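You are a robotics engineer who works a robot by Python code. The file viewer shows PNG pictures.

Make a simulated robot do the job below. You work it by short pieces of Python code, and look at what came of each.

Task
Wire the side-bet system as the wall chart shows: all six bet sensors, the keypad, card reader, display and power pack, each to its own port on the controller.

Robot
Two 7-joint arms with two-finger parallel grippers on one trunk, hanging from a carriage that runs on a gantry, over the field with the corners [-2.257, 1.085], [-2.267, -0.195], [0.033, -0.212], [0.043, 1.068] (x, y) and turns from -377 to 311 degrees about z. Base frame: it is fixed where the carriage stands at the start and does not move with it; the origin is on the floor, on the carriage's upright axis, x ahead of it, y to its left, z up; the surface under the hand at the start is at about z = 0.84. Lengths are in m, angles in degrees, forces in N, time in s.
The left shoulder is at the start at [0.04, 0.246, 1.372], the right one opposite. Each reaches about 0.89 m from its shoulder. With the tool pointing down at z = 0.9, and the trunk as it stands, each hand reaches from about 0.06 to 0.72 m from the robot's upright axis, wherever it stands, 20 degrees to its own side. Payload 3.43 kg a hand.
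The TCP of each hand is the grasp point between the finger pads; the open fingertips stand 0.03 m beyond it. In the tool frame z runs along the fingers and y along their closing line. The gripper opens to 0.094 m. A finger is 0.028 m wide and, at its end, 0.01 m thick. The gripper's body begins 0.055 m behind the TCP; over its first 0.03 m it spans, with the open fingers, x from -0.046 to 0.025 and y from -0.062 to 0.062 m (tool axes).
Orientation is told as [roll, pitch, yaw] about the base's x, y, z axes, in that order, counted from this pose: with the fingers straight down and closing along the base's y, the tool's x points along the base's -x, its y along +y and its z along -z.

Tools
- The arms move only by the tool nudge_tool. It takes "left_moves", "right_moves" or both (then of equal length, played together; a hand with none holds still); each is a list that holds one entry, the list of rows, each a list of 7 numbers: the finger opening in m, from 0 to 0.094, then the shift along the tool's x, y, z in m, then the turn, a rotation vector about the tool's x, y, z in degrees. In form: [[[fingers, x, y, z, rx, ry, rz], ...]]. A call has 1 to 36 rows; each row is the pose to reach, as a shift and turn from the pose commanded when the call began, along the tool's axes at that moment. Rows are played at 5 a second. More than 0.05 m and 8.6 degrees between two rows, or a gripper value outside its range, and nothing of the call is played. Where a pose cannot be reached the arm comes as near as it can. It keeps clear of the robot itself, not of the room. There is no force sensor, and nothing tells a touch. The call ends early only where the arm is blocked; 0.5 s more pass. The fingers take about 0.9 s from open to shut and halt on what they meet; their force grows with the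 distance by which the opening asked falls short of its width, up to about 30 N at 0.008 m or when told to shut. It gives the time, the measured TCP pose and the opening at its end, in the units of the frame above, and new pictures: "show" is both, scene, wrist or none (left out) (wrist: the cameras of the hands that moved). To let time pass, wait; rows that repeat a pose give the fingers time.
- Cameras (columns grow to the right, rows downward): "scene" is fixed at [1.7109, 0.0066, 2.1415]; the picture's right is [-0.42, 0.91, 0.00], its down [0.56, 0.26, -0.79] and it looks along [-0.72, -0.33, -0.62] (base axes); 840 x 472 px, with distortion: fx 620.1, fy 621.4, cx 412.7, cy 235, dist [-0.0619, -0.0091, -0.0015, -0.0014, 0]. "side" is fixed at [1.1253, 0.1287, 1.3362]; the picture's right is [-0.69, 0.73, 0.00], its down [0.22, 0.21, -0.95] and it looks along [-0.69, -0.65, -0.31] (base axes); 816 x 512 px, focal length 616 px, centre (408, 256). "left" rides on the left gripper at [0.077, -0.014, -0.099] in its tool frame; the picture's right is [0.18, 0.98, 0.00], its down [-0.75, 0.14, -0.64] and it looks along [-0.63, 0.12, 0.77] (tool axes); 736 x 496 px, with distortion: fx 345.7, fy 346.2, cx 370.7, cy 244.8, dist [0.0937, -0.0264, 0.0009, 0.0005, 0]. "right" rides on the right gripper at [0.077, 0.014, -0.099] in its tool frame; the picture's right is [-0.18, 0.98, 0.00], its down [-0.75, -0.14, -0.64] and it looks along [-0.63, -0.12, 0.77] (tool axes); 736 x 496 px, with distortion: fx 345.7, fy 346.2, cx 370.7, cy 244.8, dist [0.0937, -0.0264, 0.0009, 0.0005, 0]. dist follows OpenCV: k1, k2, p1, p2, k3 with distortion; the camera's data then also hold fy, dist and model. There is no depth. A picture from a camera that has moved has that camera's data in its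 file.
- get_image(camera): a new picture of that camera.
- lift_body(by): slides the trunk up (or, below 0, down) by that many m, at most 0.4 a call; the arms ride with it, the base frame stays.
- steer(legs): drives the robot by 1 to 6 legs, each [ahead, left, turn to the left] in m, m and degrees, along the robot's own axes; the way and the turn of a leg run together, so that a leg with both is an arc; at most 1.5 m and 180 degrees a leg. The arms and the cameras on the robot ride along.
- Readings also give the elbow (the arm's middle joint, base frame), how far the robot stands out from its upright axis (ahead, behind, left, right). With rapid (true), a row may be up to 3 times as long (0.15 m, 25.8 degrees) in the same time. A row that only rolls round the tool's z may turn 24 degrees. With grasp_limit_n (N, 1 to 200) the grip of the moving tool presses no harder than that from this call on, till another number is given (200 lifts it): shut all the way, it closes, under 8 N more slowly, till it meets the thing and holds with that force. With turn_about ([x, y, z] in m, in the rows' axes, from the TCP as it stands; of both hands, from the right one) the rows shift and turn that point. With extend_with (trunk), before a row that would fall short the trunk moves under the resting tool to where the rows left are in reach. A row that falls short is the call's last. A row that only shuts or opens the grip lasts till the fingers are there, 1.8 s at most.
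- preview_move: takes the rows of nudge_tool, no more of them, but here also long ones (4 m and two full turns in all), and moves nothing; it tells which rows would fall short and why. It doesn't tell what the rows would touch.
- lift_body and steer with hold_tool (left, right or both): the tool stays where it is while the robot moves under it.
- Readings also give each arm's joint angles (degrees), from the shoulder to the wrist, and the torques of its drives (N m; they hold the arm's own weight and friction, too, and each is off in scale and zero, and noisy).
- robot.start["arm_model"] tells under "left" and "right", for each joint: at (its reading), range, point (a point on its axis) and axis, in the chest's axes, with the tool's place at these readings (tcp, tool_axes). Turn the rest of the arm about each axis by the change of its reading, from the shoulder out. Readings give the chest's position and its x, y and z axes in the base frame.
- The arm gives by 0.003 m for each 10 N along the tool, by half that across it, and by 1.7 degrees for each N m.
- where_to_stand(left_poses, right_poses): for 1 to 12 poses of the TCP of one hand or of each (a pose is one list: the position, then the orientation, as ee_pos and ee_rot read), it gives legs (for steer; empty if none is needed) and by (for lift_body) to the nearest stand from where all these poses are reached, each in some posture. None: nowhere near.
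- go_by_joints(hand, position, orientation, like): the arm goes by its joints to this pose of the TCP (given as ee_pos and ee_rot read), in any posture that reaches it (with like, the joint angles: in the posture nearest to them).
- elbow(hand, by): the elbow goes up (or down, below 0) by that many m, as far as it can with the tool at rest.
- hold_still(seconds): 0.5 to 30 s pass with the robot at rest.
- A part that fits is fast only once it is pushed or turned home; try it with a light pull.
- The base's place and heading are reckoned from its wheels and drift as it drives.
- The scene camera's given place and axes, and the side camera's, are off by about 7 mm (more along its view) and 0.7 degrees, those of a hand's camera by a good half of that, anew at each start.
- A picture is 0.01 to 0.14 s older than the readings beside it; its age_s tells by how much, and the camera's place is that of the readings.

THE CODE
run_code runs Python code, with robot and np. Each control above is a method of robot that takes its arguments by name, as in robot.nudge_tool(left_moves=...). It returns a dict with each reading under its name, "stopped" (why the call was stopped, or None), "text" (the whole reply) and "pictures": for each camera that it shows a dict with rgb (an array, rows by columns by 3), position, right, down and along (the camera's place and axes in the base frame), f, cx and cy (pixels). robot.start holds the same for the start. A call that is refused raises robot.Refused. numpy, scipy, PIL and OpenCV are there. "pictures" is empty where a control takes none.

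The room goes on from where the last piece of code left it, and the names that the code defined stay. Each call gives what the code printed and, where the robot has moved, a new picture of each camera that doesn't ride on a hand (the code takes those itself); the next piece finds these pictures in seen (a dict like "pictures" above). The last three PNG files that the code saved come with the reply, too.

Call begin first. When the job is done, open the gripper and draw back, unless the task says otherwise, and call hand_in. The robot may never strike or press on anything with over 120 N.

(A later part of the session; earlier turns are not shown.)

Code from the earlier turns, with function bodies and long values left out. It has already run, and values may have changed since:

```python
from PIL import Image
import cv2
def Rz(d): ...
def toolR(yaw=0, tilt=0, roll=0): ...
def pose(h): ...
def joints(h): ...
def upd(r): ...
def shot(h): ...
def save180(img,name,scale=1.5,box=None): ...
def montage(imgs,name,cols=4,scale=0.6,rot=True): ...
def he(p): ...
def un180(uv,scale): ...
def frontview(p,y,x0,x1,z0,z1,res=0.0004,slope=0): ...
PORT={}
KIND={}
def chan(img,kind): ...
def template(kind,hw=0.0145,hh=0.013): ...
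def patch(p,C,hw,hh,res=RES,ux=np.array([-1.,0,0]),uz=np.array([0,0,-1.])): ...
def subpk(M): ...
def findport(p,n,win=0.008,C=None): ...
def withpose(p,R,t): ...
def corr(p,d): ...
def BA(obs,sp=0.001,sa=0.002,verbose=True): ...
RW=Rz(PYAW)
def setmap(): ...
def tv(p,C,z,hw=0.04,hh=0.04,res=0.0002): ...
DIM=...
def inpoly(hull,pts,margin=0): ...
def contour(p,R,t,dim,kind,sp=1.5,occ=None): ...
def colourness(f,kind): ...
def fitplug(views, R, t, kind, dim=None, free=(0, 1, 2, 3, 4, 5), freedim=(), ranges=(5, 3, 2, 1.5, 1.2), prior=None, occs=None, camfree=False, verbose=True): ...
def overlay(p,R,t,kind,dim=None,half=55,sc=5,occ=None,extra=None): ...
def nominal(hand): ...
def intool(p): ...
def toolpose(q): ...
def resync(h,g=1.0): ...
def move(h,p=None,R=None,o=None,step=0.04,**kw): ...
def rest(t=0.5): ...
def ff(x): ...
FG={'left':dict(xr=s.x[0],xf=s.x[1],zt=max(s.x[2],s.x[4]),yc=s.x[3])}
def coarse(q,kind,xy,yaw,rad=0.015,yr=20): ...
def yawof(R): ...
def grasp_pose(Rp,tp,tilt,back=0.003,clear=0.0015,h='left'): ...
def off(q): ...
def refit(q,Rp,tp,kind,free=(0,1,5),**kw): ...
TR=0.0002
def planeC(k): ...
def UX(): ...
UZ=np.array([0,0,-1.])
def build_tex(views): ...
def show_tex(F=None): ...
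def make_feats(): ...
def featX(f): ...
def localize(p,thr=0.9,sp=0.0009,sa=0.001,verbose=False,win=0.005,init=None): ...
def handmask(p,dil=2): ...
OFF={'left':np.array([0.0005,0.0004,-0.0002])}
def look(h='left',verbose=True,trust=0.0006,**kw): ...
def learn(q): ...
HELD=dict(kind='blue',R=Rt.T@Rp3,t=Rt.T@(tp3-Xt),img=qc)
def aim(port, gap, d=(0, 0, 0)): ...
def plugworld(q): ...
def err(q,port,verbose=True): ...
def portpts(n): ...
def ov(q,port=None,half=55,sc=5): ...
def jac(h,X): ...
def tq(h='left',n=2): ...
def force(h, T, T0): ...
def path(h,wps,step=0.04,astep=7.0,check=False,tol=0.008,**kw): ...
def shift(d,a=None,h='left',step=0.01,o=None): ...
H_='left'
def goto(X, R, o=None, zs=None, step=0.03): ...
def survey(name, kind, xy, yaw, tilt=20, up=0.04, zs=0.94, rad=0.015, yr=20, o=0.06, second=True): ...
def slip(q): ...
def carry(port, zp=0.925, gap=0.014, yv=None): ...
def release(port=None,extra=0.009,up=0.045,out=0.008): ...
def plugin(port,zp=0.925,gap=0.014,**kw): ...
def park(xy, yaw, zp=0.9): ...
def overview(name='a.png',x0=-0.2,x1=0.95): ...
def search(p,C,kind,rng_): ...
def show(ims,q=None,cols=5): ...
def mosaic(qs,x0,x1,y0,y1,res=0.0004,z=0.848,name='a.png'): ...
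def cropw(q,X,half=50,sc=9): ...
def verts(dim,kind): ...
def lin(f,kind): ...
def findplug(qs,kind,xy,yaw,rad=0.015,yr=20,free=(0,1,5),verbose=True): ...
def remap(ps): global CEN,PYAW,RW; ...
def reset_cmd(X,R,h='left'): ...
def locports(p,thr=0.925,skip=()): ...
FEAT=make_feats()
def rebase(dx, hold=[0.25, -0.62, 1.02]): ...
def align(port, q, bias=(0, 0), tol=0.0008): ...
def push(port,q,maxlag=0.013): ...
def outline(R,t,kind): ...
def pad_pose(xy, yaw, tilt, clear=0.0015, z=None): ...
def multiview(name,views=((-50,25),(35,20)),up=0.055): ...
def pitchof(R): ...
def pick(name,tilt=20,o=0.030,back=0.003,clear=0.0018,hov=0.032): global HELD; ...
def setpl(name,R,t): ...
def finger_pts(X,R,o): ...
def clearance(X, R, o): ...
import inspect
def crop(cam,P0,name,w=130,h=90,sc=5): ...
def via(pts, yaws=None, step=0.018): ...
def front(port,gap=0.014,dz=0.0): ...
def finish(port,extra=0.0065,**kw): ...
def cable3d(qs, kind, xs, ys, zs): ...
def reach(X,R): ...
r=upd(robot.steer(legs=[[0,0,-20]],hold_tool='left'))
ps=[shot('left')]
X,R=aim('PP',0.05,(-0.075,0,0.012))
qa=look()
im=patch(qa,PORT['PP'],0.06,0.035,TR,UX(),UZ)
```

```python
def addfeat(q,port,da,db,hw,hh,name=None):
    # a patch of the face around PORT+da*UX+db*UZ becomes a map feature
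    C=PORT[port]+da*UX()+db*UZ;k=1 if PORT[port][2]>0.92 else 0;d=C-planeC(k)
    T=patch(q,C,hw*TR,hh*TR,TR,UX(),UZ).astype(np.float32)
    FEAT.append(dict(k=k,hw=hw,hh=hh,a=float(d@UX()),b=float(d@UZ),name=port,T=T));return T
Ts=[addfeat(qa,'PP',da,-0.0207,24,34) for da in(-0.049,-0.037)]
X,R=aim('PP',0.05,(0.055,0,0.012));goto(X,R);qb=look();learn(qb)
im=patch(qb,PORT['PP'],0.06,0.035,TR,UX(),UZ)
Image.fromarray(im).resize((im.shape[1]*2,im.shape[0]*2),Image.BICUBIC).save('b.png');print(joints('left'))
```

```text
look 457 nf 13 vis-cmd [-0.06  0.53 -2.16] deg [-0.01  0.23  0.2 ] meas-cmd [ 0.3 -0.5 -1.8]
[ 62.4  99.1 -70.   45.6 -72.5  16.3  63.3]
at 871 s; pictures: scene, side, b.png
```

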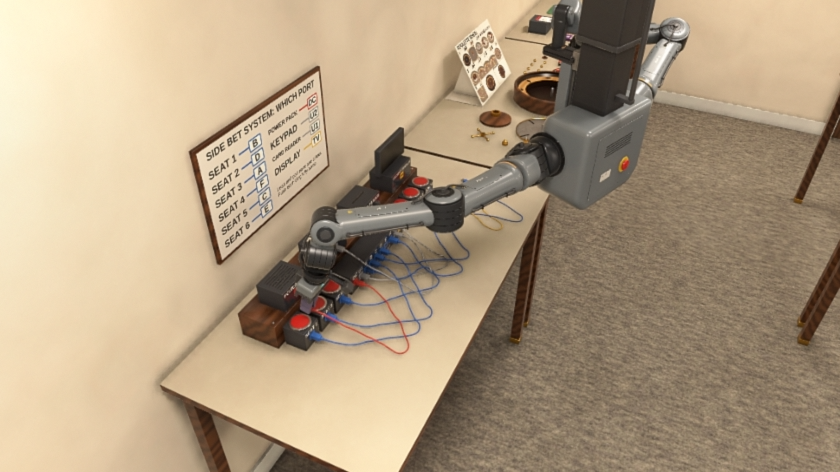

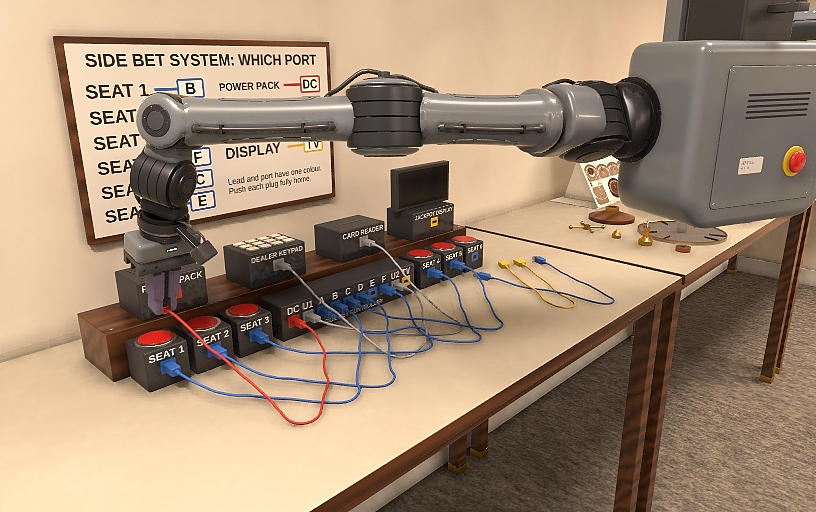

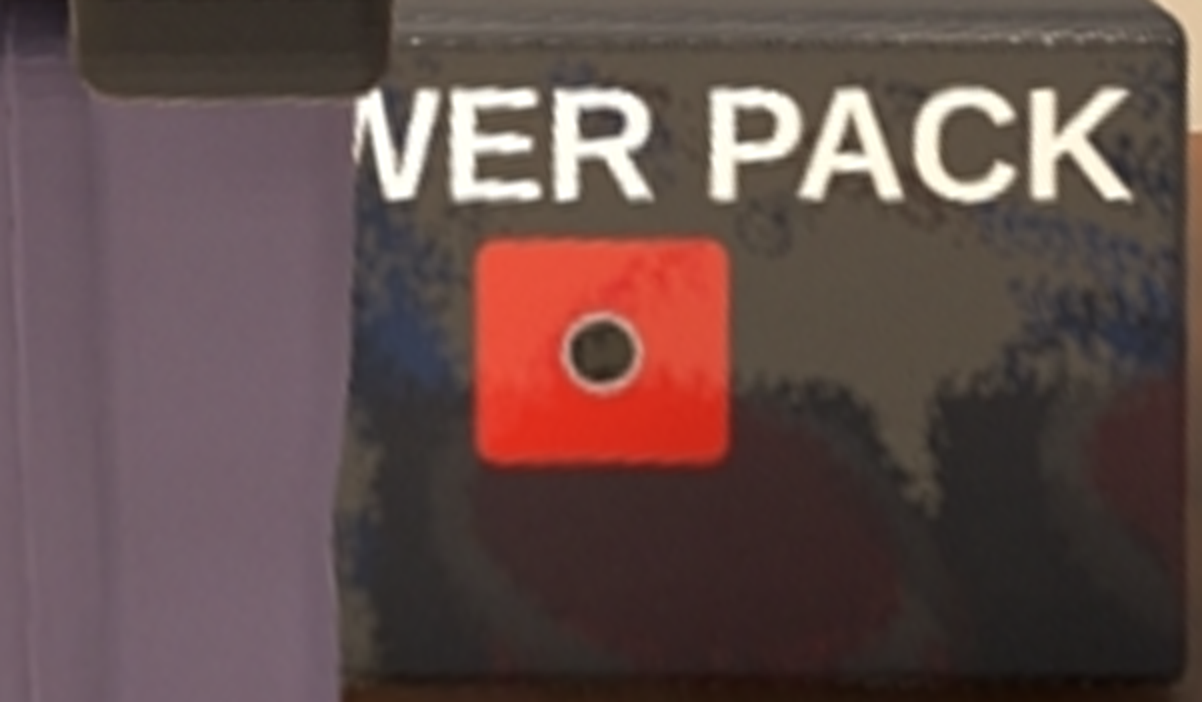

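```python
Ts+=[addfeat(qb,'PP',da,-0.0207,26,34) for da in(0.027,0.036,0.042,0.049)]
Ts+=[addfeat(qa,'PP',-0.0505,-0.0207,18,34)]
q=via([front('PP',0.03)],step=0.015)
X,R=aim('PP',0.013);move(H_,X-OFF[H_],R,step=0.01);rest();q=look();learn(q);err(q,'PP')
q=align('PP',q,bias=(0,-0.0002));print(joints('left'))
home,q,ims=push('PP',q);print(joints('left'));show(ims,q)
```

```text
look 458 nf 9 vis-cmd [ 0.13  0.31 -0.45] deg [0.11 0.23 0.19] meas-cmd [-0.3 -1.2 -0.5]
  slip [0.83 0.78 0.82]
look 459 nf 5 vis-cmd [-0.02 -0.95 -0.94] deg [-0.01  0.19  0.21] meas-cmd [-0.5 -1.1 -0.8]
  tip-port mm (side,out,up) [-0.12 11.73 -0.48] deg [-0.01  0.19  0.21]
look 460 nf 3 vis-cmd [-0.35 -0.95 -0.67] deg [-0.03  0.18  0.14] meas-cmd [ 0.5 -1.  -0.9]
  tip-port mm (side,out,up) [-0.34  6.98  0.09] deg [-0.03  0.18  0.14]
look 461 nf 3 vis-cmd [ 0.95 -0.72 -0.67] deg [0.   0.07 0.24] meas-cmd [ 1.5 -1.7  0.1]
  tip-port mm (side,out,up) [ 1.22  3.74 -0.07] deg [0.   0.07 0.24]
look 462 nf 3 vis-cmd [ 0.82 -0.8  -0.93] deg [0.03 0.15 0.21] meas-cmd [ 1.  -0.6 -1. ]
  tip-port mm (side,out,up) [ 0.66  2.08 -0.39] deg [0.03 0.15 0.21]
[ 64.9  95.9 -69.8  52.7 -71.6  10.5  72.1]
  push nf 3 tip [-0.43 -1.57 -0.31] deg [0.3 0.2 0.1] lag 1.3 F [ 0.6 -0.9  2.3] slip [0.89 0.79 0.78]
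  push nf 3 tip [-0.27 -2.61  0.08] deg [0.5 0.1 0.2] lag 4.2 F [ 0.7 -3.7  2.4] slip [0.8  0.85 0.78]
  push nf 3 tip [-0.18 -4.41  0.2 ] deg [0.7 0.3 0.2] lag 6.3 F [ 0.8 -6.8 -0.3] slip [0.68 0.8  0.8 ]
  push nf 3 tip [ 0.06 -7.9   0.7 ] deg [0.7 0.2 0.2] lag 6.8 F [ 0.2 -7.3 -0.2] slip [0.92 0.84 0.77]
  push nf 3 tip [ 0.16 -7.66  0.88] deg [1.  0.3 0.2] lag 10.9 F [  1.1 -10.8  -1.2] slip [0.96 0.81 0.77]
look 468 nf 3 vis-cmd [ 0.07 -1.84 -0.3 ] deg [-0.3  -0.05 -0.04] meas-cmd [ 0.4 -2.5 -0.1]
  tip-port mm (side,out,up) [-0.13 -8.58  0.41] deg [-0.3  -0.05 -0.04]
  HOME PP
[ 64.4  93.7 -67.4  49.4 -72.5   9.2  70.2]
at 884 s; pictures: scene, side, b.png, a.png
```

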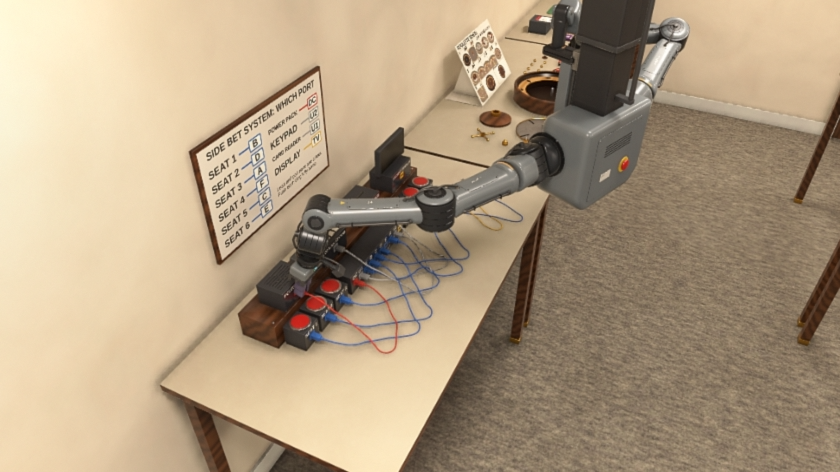

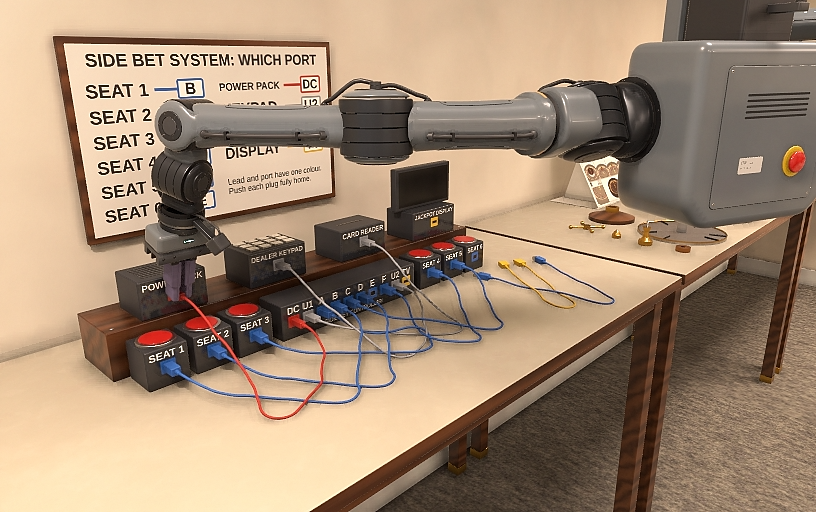

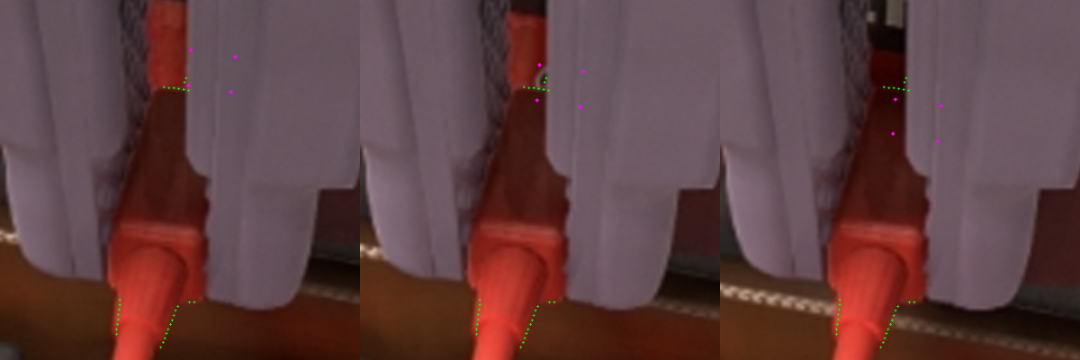

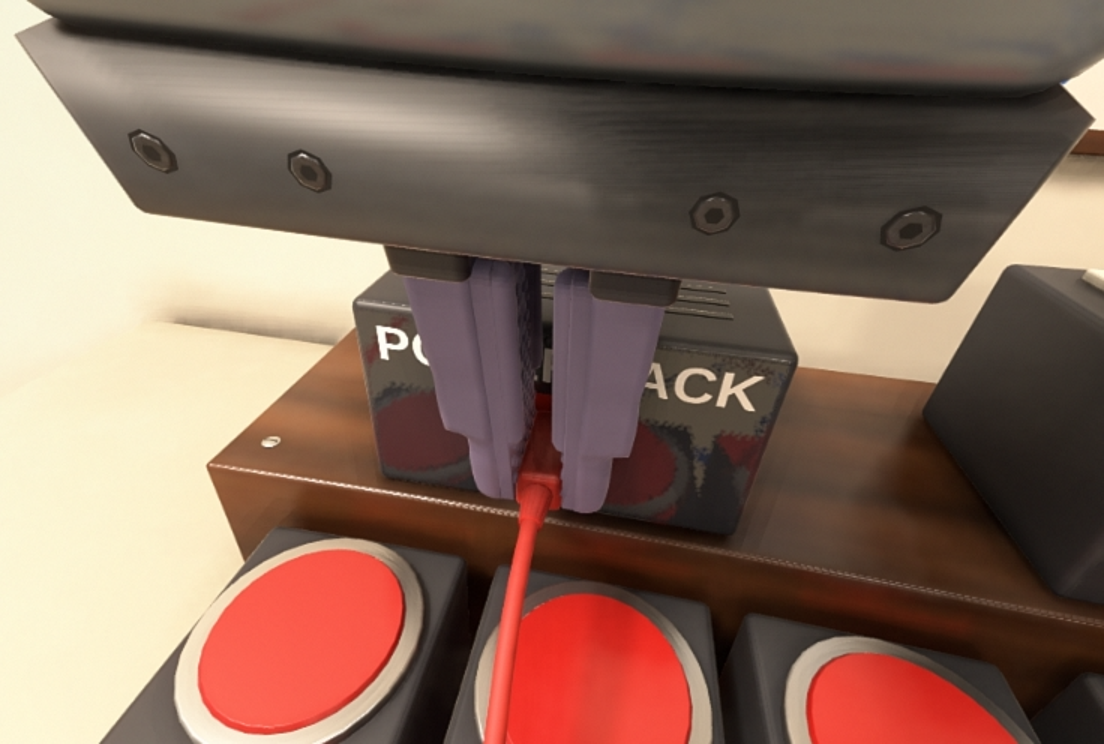

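```python
move(H_,o=0.0195);rest();q0=look();R_,t_=plugworld(q0);R1,t1,_,info=refit(q0,R_,t_,'red');print((RW.T@(t1-PORT['PP'])*1000).round(2))
shift([0,0.0037,0.0]);rest();q1=look();R1,t1,_,info=refit(q1,R1,t1,'red');print((RW.T@(t1-PORT['PP'])*1000).round(2))
ims=[overlay(q1,R1,t1,'red',occ=handmask(q1),sc=4)]
move(H_,o=0.0);rest();q=look();Xt,Rt=toolpose(q);HELD['t']=Rt.T@(t1-Xt);HELD['t'][1]=FG[H_]['yc']-0.0002;HELD['img']=q;print(HELD['t']*1000);err(q,'PP')
T0=tq(H_,1);o0=RW.T@off(q)
for k in range(4):
    shift([0,-0.004 if k<3 else -0.002,0],step=0.004);T=tq(H_,1);q=look(verbose=False);e,a=err(q,'PP',False);lag=(RW.T@off(q)-o0)[1]
    print('  nf',q['nf'],(e*1000).round(2),'lag %.1f'%(lag*1000),force(H_,T,T0).round(1),slip(q))
ims.append(ov(q,'PP',sc=4))
shift([0,lag+0.0005,0],step=0.004);rest();q=look();err(q,'PP')
ims.append(release('PP',0.012,0.03,0.02));show(ims)
goto([0.66,-0.745,1.0],toolR(35,28),0.094);q=look();save180(q,'a.png',1.5)
```

```text
look 469 nf 2 vis-cmd [ 0.4  -0.58 -0.86] deg [ 0.09  0.16 -0.08] meas-cmd [-0.   0.3 -0.5]
red t [ 687.6443 -827.6638  962.0694] pitch,roll,yaw [ 0.09  0.16 -1.  ] inl 0.34 n 106 
[-0.54 -0.37 -0.33]
look 470 nf 2 vis-cmd [ 0.1  -0.87 -0.78] deg [ 0.11  0.19 -0.06] meas-cmd [ 0.9  0.2 -0.7]
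red t [ 687.2158 -826.2925  962.0694] pitch,roll,yaw [ 0.09  0.16 -1.88] inl 0.38 n 104 
[-0.97  1.   -0.33]
look 471 nf 3 vis-cmd [ 0.12 -0.81 -0.74] deg [ 0.1   0.18 -0.08] meas-cmd [ 0.9  0.1 -0.7]
[-15.3963  -0.9174  31.2868]
  tip-port mm (side,out,up) [-0.2  -8.12 -0.35] deg [ 0.1   0.18 -0.08]
  nf 3 [ -0.68 -10.    -1.48] lag 2.0 [ 1.5 -3.9 -1.2] [ 0.03 -0.06  0.94]
  nf 3 [ 0.05 -7.04  0.19] lag 8.8 [ 0.9 -7.9 -0.8] [ 0.09 -0.07  0.94]
  nf 3 [ 0.08 -6.97  0.26] lag 12.6 [  1. -14.  -2.] [ 0.02 -0.1   0.94]
  nf 3 [-0.21 -8.16 -0.58] lag 13.3 [  2.3 -17.2  -4.6] [ 0.1  -0.2   0.92]
look 476 nf 3 vis-cmd [-0.08 -0.47 -0.89] deg [-0.   -0.    0.06] meas-cmd [ 0.4 -0.5  0.8]
  tip-port mm (side,out,up) [-0.25 -8.04 -0.45] deg [-0.   -0.    0.06]
look 478 nf 19 vis-cmd [1.92 1.28 0.81] deg [-0.14 -0.07  0.1 ] meas-cmd [-1.4 -0.6  1.3]
at 899 s; pictures: scene, side, b.png, a.png
```

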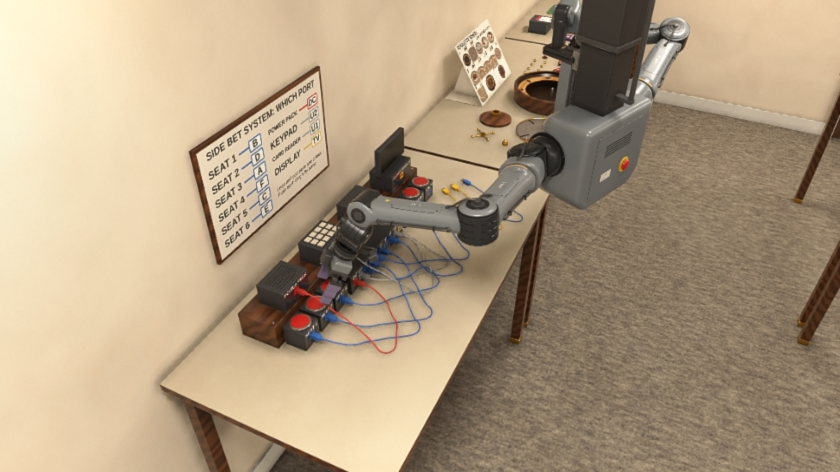

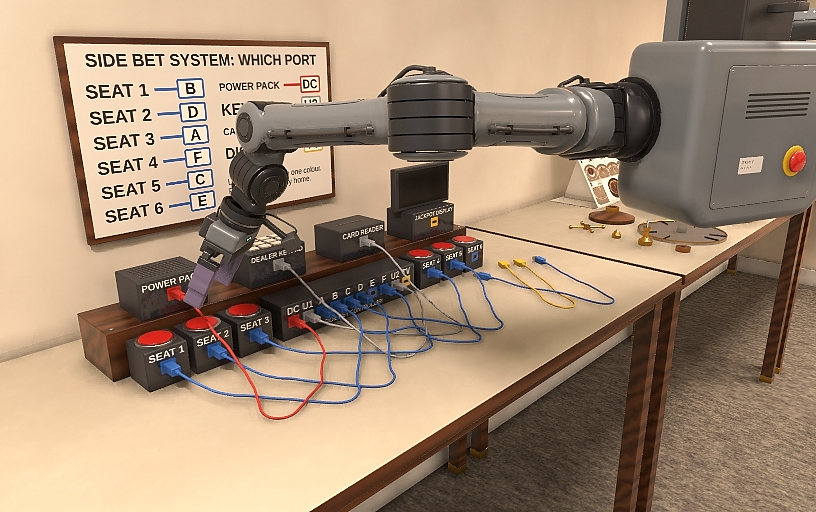

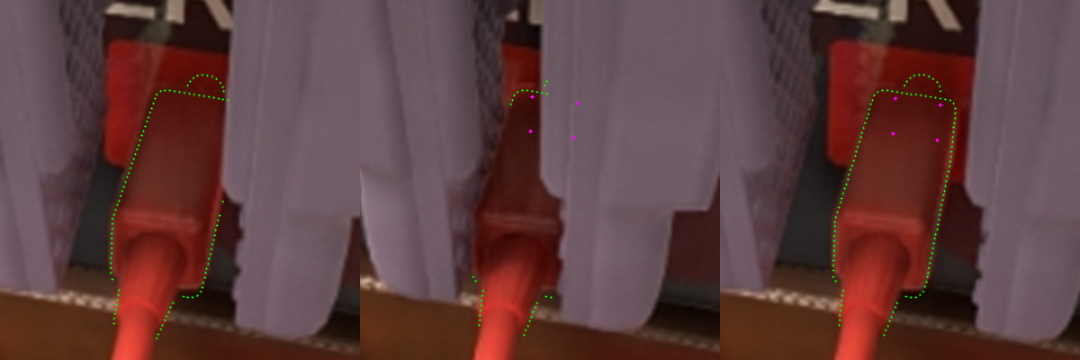

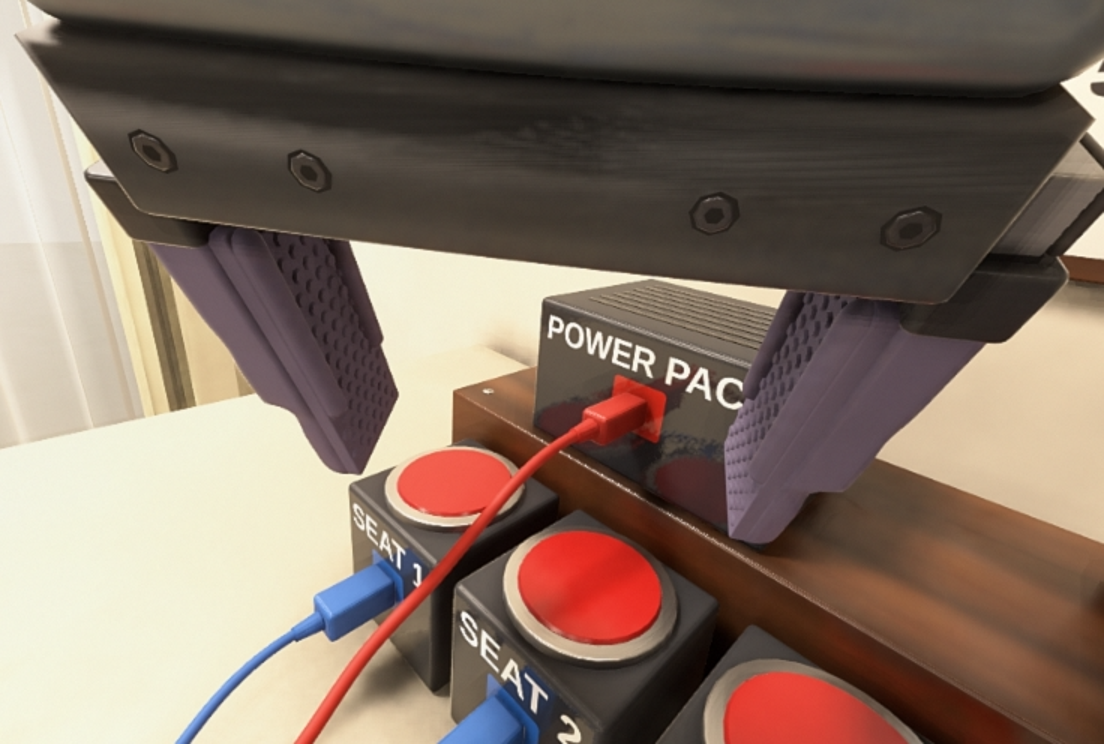

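```python
def checkplug(q,port,sc=5):
    kind=KIND[port];t0=PORT[port].copy();occ=handmask(q)
    R,t,_,info=fitplug([q],RW,t0,kind,free=(1,),ranges=(3,2,1.5,1.2),occs=[occ],verbose=False)
    d=(RW.T@(t-t0))[1]*1000;print('  ',port,'out by %.2f mm'%d,'inl %.2f n %d'%(info['inl'],info['n']),'nf',q['nf'])
    return overlay(q,RW,t0,kind,occ=occ,sc=sc,half=48)
ims=[checkplug(q,'PP')]
goto([0.70,-0.68,0.965],toolR(45,22),0.094,zs=1.0);q=look();ims+=[checkplug(q,'S1'),checkplug(q,'S2')]
goto([0.62,-0.675,0.965],toolR(45,22),0.094,zs=1.0);q=look();ims+=[checkplug(q,'S2'),checkplug(q,'S3')]
goto([0.56,-0.675,0.985],toolR(-40,20),0.094,zs=1.0);q=look();ims+=[checkplug(q,'DC'),checkplug(q,'U1')]
goto([0.52,-0.735,1.02],toolR(-40,25),0.094,zs=1.02);q=look();ims+=[checkplug(q,'KP')]
show(ims,None,4)
```

```text
PP out by 0.84 mm inl 0.55 n 87 nf 19
look 479 nf 7 vis-cmd [ 3.66  0.74 -1.27] deg [0.08 0.11 0.15] meas-cmd [ 2.7 -0.9 -0.9]
   S1 out by 0.52 mm inl 0.23 n 120 nf 7
   S2 out by 0.74 mm inl 0.45 n 168 nf 7
look 480 nf 10 vis-cmd [ 3.85 -0.1  -0.13] deg [0.1  0.16 0.09] meas-cmd [ 1.7 -2.2 -0.3]
   S2 out by 0.61 mm inl 0.61 n 118 nf 10
   S3 out by 1.01 mm inl 0.48 n 163 nf 10
look 481 nf 14 vis-cmd [-1.42 -0.07 -1.19] deg [-0.02  0.39  0.24] meas-cmd [ 0.5 -1.  -1.7]
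   DC out by 0.42 mm inl 0.60 n 84 nf 14
   U1 out by 0.75 mm inl 0.30 n 89 nf 14
look 482 nf 17 vis-cmd [-1.12 -1.12 -0.24] deg [-0.05  0.17 -0.11] meas-cmd [ 1.4 -0.9  0.5]
   KP out by 1.18 mm inl 0.29 n 86 nf 17
at 909 s; pictures: scene, side, b.png
```

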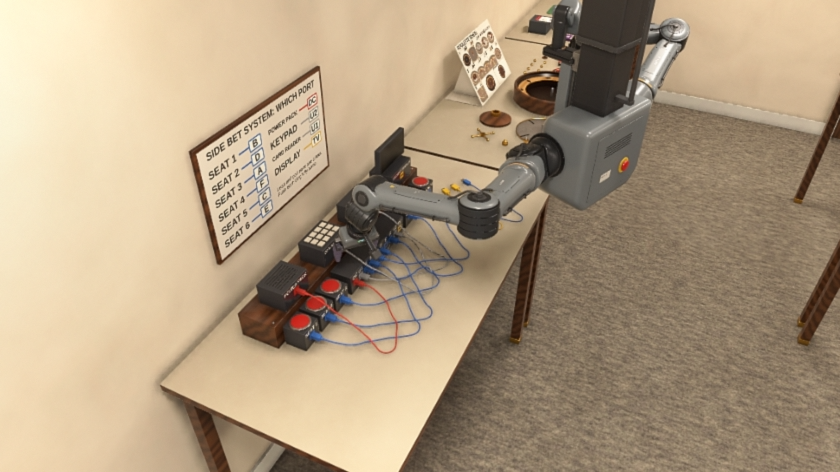

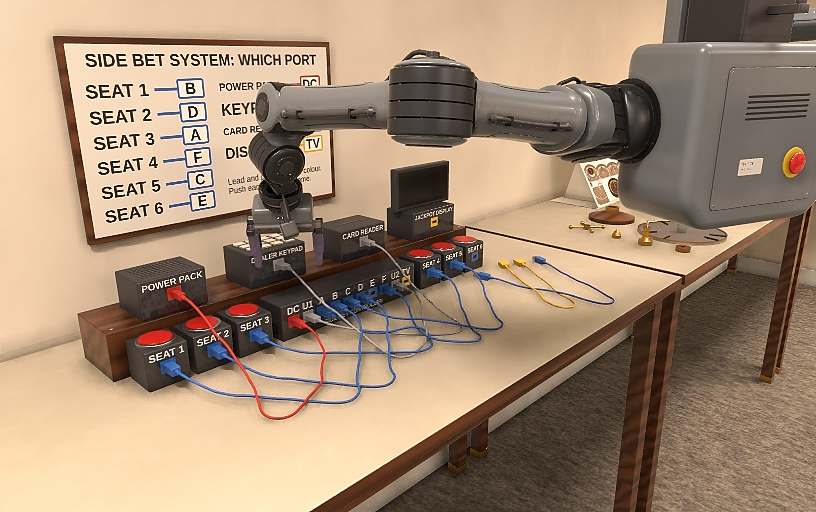

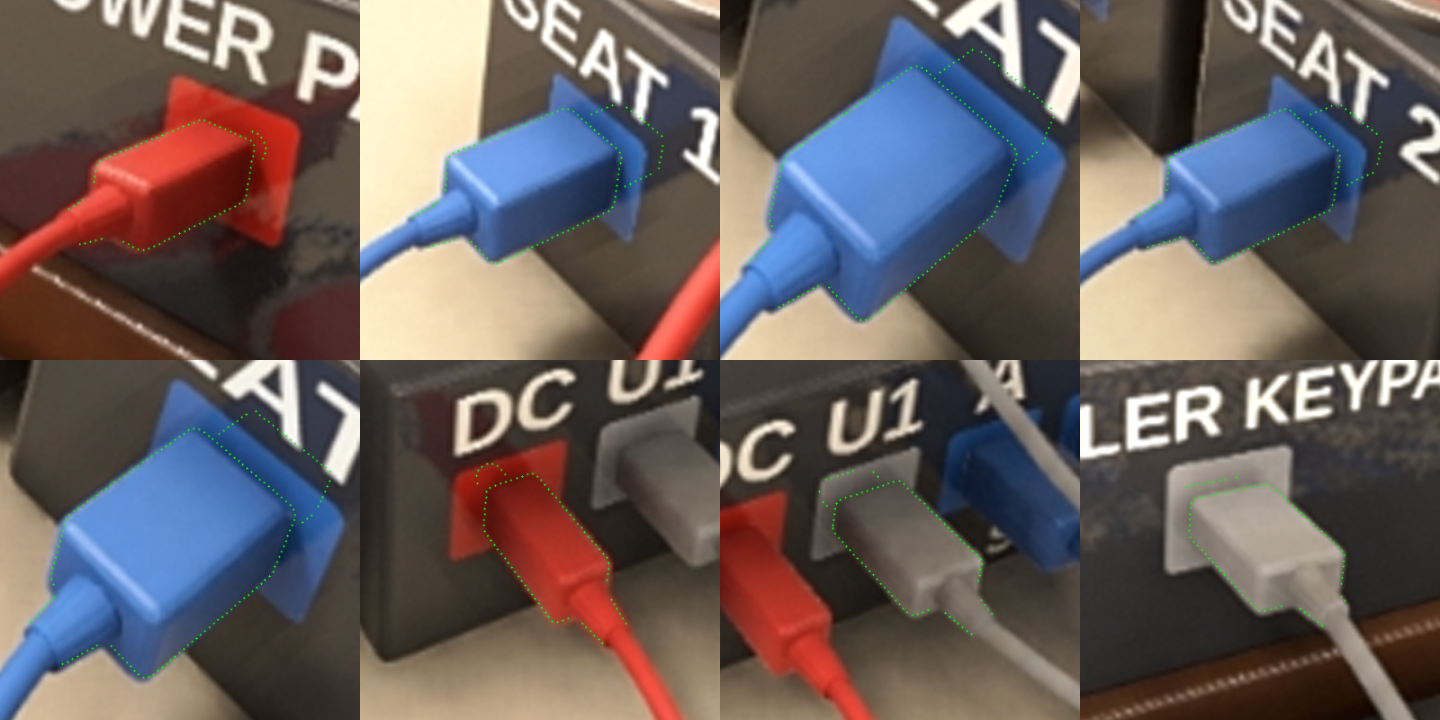

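```python
goto([0.46,-0.66,1.03],toolR(-20,25),0.094)
r=upd(robot.lift_body(by=0.06,hold_tool='both'));resync('right');resync('left')
r=upd(robot.steer(legs=[[0,0,20]]));resync('right');resync('left');print(r['text'][:900])
X=np.round(pose('left')[0],3);reset_cmd(X,toolR(0,25))
goto([0.46,-0.63,1.01],toolR(0,25),0.094)
rebase(-0.375)
qs=[]
for x,y in((0.10,-0.60),(-0.06,-0.62)):
    goto([x,y,1.0],toolR(0,8),0.094);qs.append(look())
print(joints('left'))
mosaic(qs,-0.35,0.35,-0.80,-0.38,res=0.0006)
```

```text
clock: 914.1
left_ee_pos: [0.5895, -0.4856, 1.0333]
left_ee_rot: [0.1, -25.1, -90.4]
left_opening: 0.0939
left_joint angles: [80.6, 127.6, -91.5, 125.9, -54.3, -0.9, 90.4]
left_joint torques: [-3.38, 2.74, 10.5, 1.23, 0.58, -0.06, 0.14]
left_elbow: [0.5667, -0.0938, 1.3323]
right_ee_pos: [-0.4048, -0.5257, 1.1373]
right_ee_rot: [0.0, 0.0, -92.9]
right_opening: 0.0938
right_joint angles: [-7.0, 114.3, 13.2, 128.3, -78.6, 22.0, 134.9]
right_joint torques: [8.13, 12.06, 7.71, -2.88, 0.06, -0.21, -0.09]
right_elbow: [-0.5321, -0.2644, 1.4422]
trunk travel left (down, up): [-0.453, 0.328]
robot x, y, heading: [0.0263, -0.2086, -93.1]
stands out: [0.395, 0.211, 0.64, 0.636]
chest position: [0.0244, -0.2053, 1.2991]
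chest axes: [[-0.0501, -0.9987, 0.0], [0.9987, -0.0501, -0.0001], [0.0001, 0.0, 1.0]]
base [-0.3544, -0.204, -93.0]
remap [34, 24, 25] dyaw -0.11 dCEN [-0.034   1.0534 -0.0828]
remap [34, 24, 26] dyaw 0.00 dCEN [ 0.003   0.0197 -0.1057]
[ 72.5  89.1 -84.8 123.4 -58.4 -21.1 120.9]
look 486 nf 13 vis-cmd [0.06 1.36 0.18] deg [-0.17  0.23 -0.19] meas-cmd [-0.1  0.   0.2]
look 487 nf 16 vis-cmd [-1.19  1.17 -0.58] deg [-0.17  0.22 -0.14] meas-cmd [0.6 0.5 0.5]
[ 84.4  66.8 -88.9 125.8 -83.9 -11.2 150.9]
at 929 s; pictures: scene, side, a.png
```

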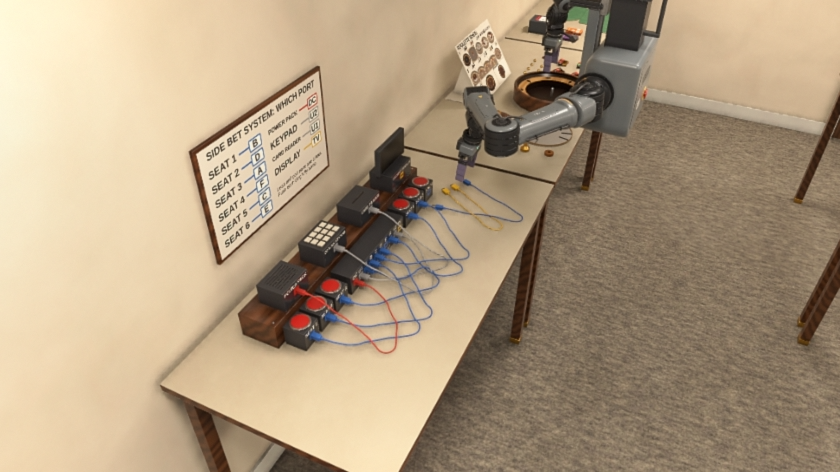

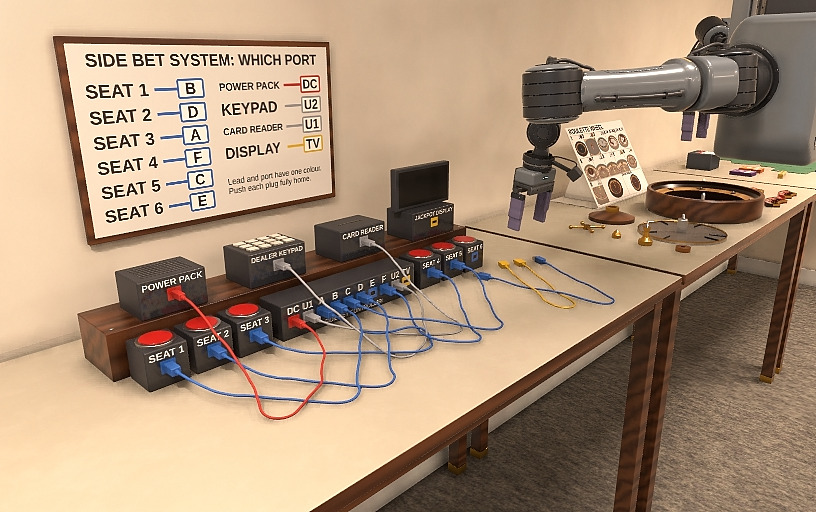

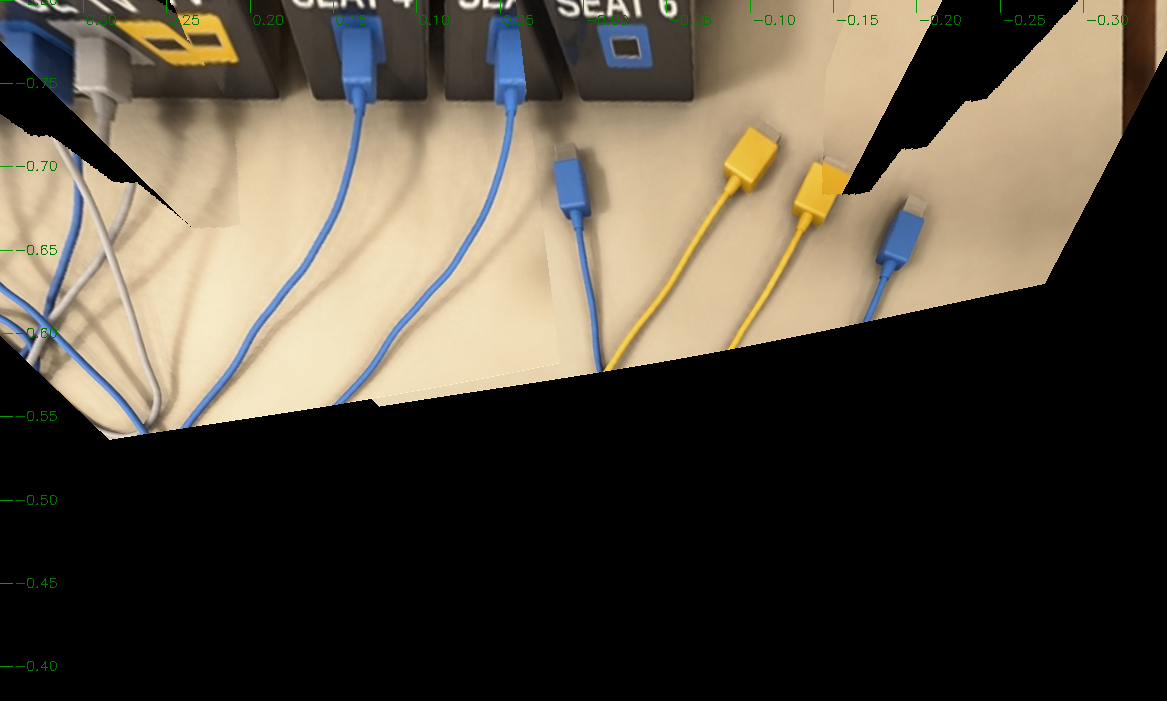

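```python
X,R=np.array([0.02,-0.53,0.965]),toolR(0,-8)
print(reach(X,R))
if reach(X,R)==0:
    goto(X,R,0.094);qs.append(look());save180(qs[-1],'b.png',1.6)
    mosaic(qs,-0.3,0.25,-0.76,-0.36,res=0.0005)
crop('side',[-0.05,-0.56,0.85],'c.png',w=90,h=55,sc=7)
```

```text
0
look 488 nf 0 vis-cmd [ 0.55  0.39 -0.73] deg [ 0.13  0.09 -0.07] meas-cmd [ 3.1  0.4 -0.5]
at 931 s; pictures: scene, side, b.png, a.png, c.png
```

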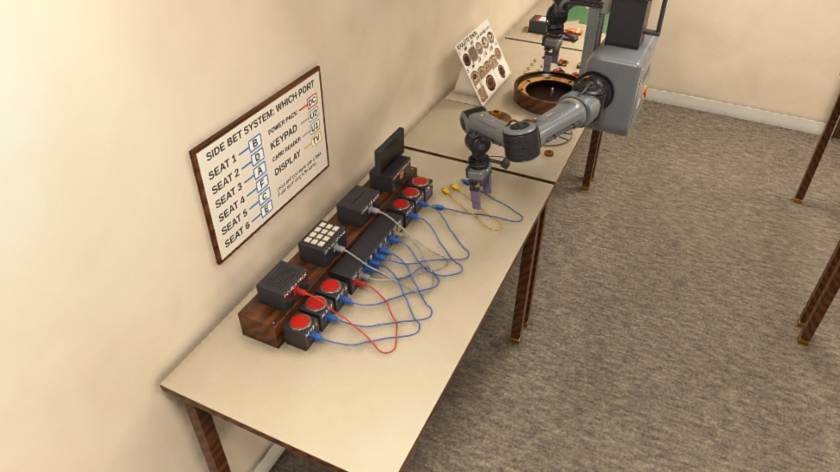

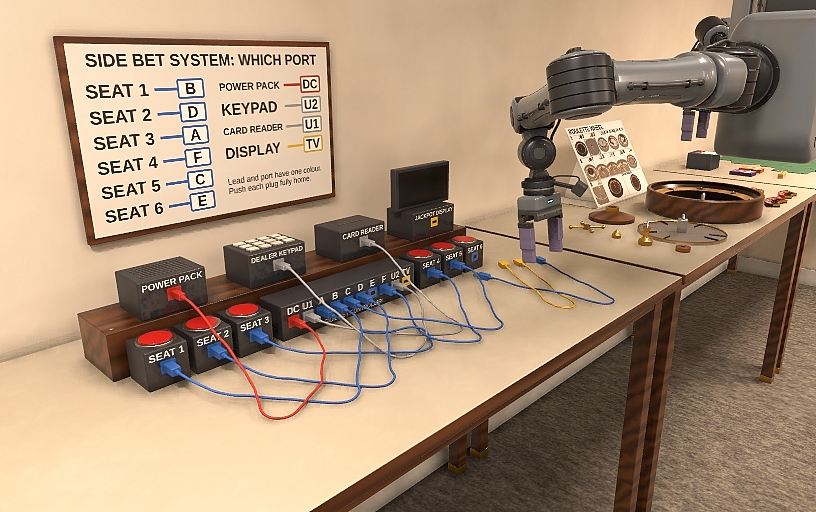

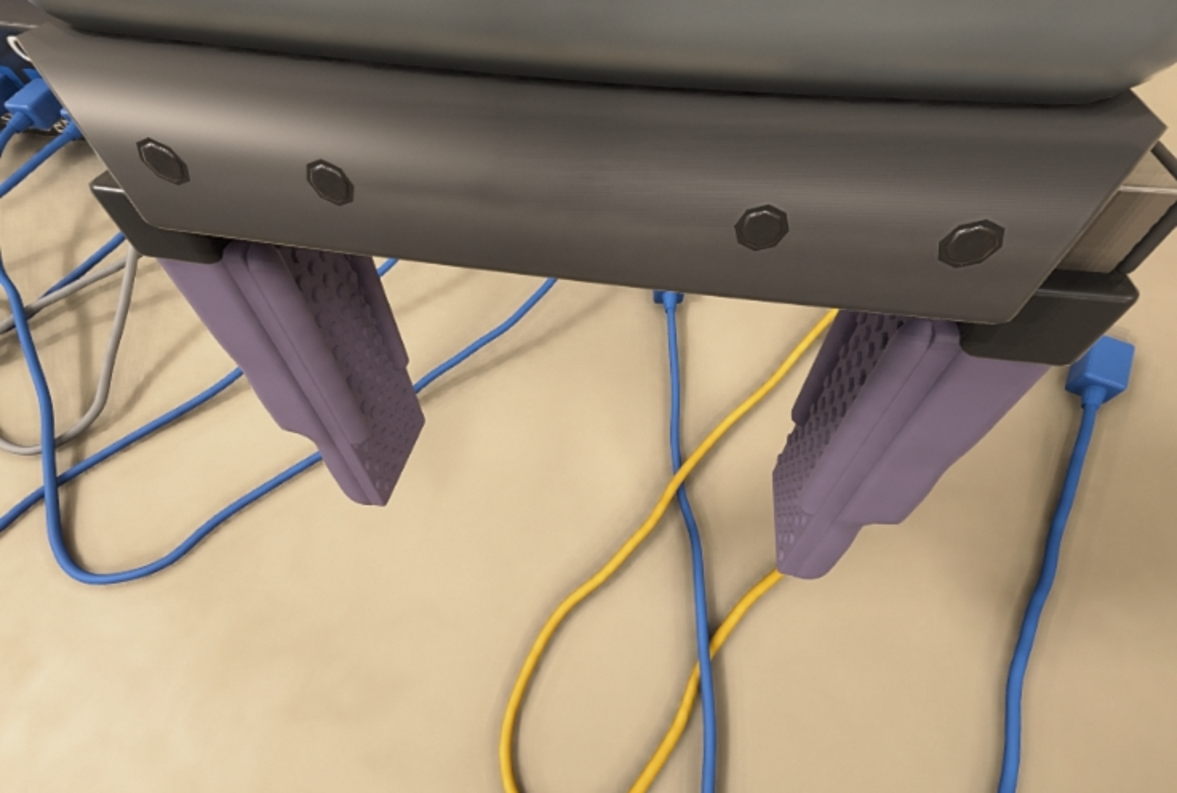

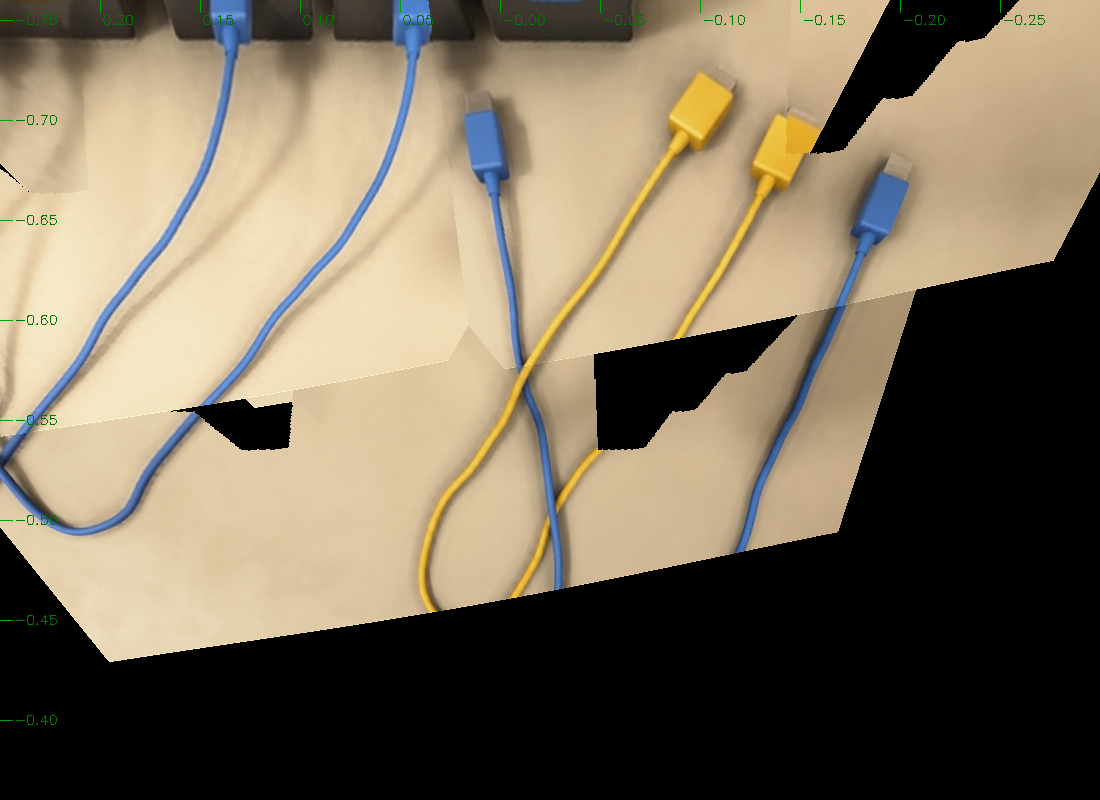

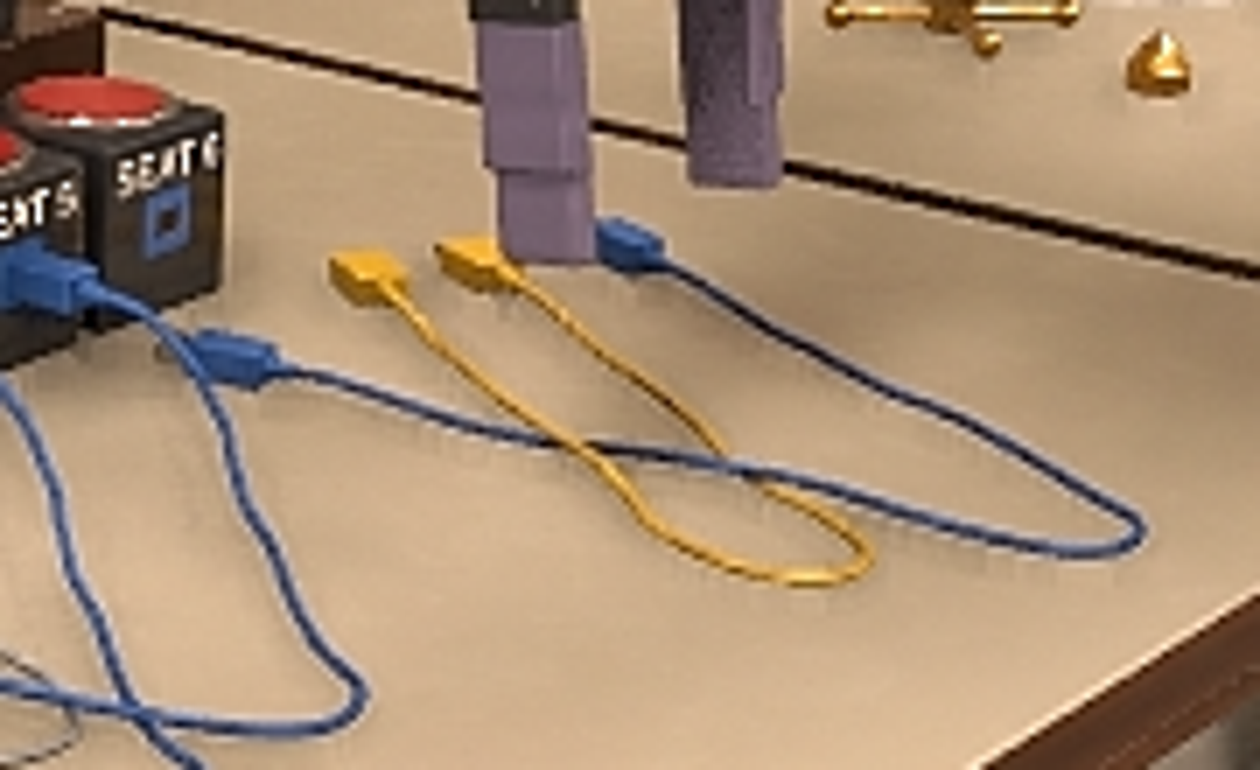

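```python
c=np.array([-0.100,-0.703]);qy=[]
goto([-0.06,-0.64,0.965],toolR(-20,15),0.07)
for yw,tl,up in((-30,20,0.075),(-70,22,0.075),(10,20,0.075),(40,20,0.08)):
    R=toolR(yw,tl);X=np.r_[c,0.85+up]+Rz(yw)@np.array([0,0.010,0])
    F_=finger_pts(X,R,0.07);near=((F_[:,0]>-0.075)&(F_[:,1]<-0.735)&(F_[:,2]<0.93)).any()
    if reach(X,R)>0 or near: print('skip',yw,near);continue
    goto(X,R,0.07);qy.append(look());print(joints('left'))
DIM['yellow']=np.array([0.021,0.0105,0.0274,0.014,0.0045,0.009,0.0039,0.0025,0.0115])
oc=[handmask(q) for q in qy]
s_,yw,t=coarse(qy[0],'yellow',c,-30);print(s_,yw,t)
R,t,dm,info=fitplug(qy,Rz(yw),t,'yellow',free=(0,1,2,5),ranges=(6,4,3,2),occs=oc,camfree=True)
R,t,dm,info=fitplug(info['views'],R,t,'yellow',free=(0,1,2,3,4,5),freedim=(0,1,2,3,4,5,6,7),ranges=(4,3,2,1.5,1.2),occs=oc,camfree=True)
print(info['sd']*1000)
d0=DIM['yellow'].copy();DIM['yellow']=dm
ims=[overlay(q,R,t,'yellow',occ=handmask(q),sc=6,half=55) for q in info['views']];DIM['yellow']=d0
montage([cv2.resize(i,(600,600)) for i in ims],'b.png',2,1.0);fit_y=(R,t,dm,info)
```

```text
look 489 nf 5 vis-cmd [ 1.7  -1.13 -0.69] deg [-0.03  0.22  0.06] meas-cmd [ 2.8 -1.1 -0.7]
[  86.4   62.3 -108.3  112.3  -51.2  -16.1  107.1]
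skip -70 True
look 490 nf 6 vis-cmd [ 2.    0.39 -0.18] deg [ 0.02  0.26 -0.02] meas-cmd [1.3 1.5 0.3]
[  84.9   53.7 -105.4  113.5  -65.8  -29.1  158.9]
skip 40 False
0.17940497 -34 [-0.1077 -0.7154  0.8478]
yellow t [-107.5727 -714.2374  848.9919] pitch,roll,yaw [  0.    0.  -35.2] inl 0.75 n 338 
yellow t [-107.3503 -713.9428  850.2749] pitch,roll,yaw [  0.44   0.26 -35.11] inl 0.90 n 337 ('dim', array([20.1824, 11.6228, 27.017 , 13.867 ,  3.9323,  9.2013,  3.9735,  2.4739, 11.5   ]))
[0.3291 0.9034 1.2817 5.1359 6.0467 2.1928 0.163  0.129  0.2192 0.2134 0.72   0.3695 0.0873 0.0735]
at 936 s; pictures: scene, side, b.png
```

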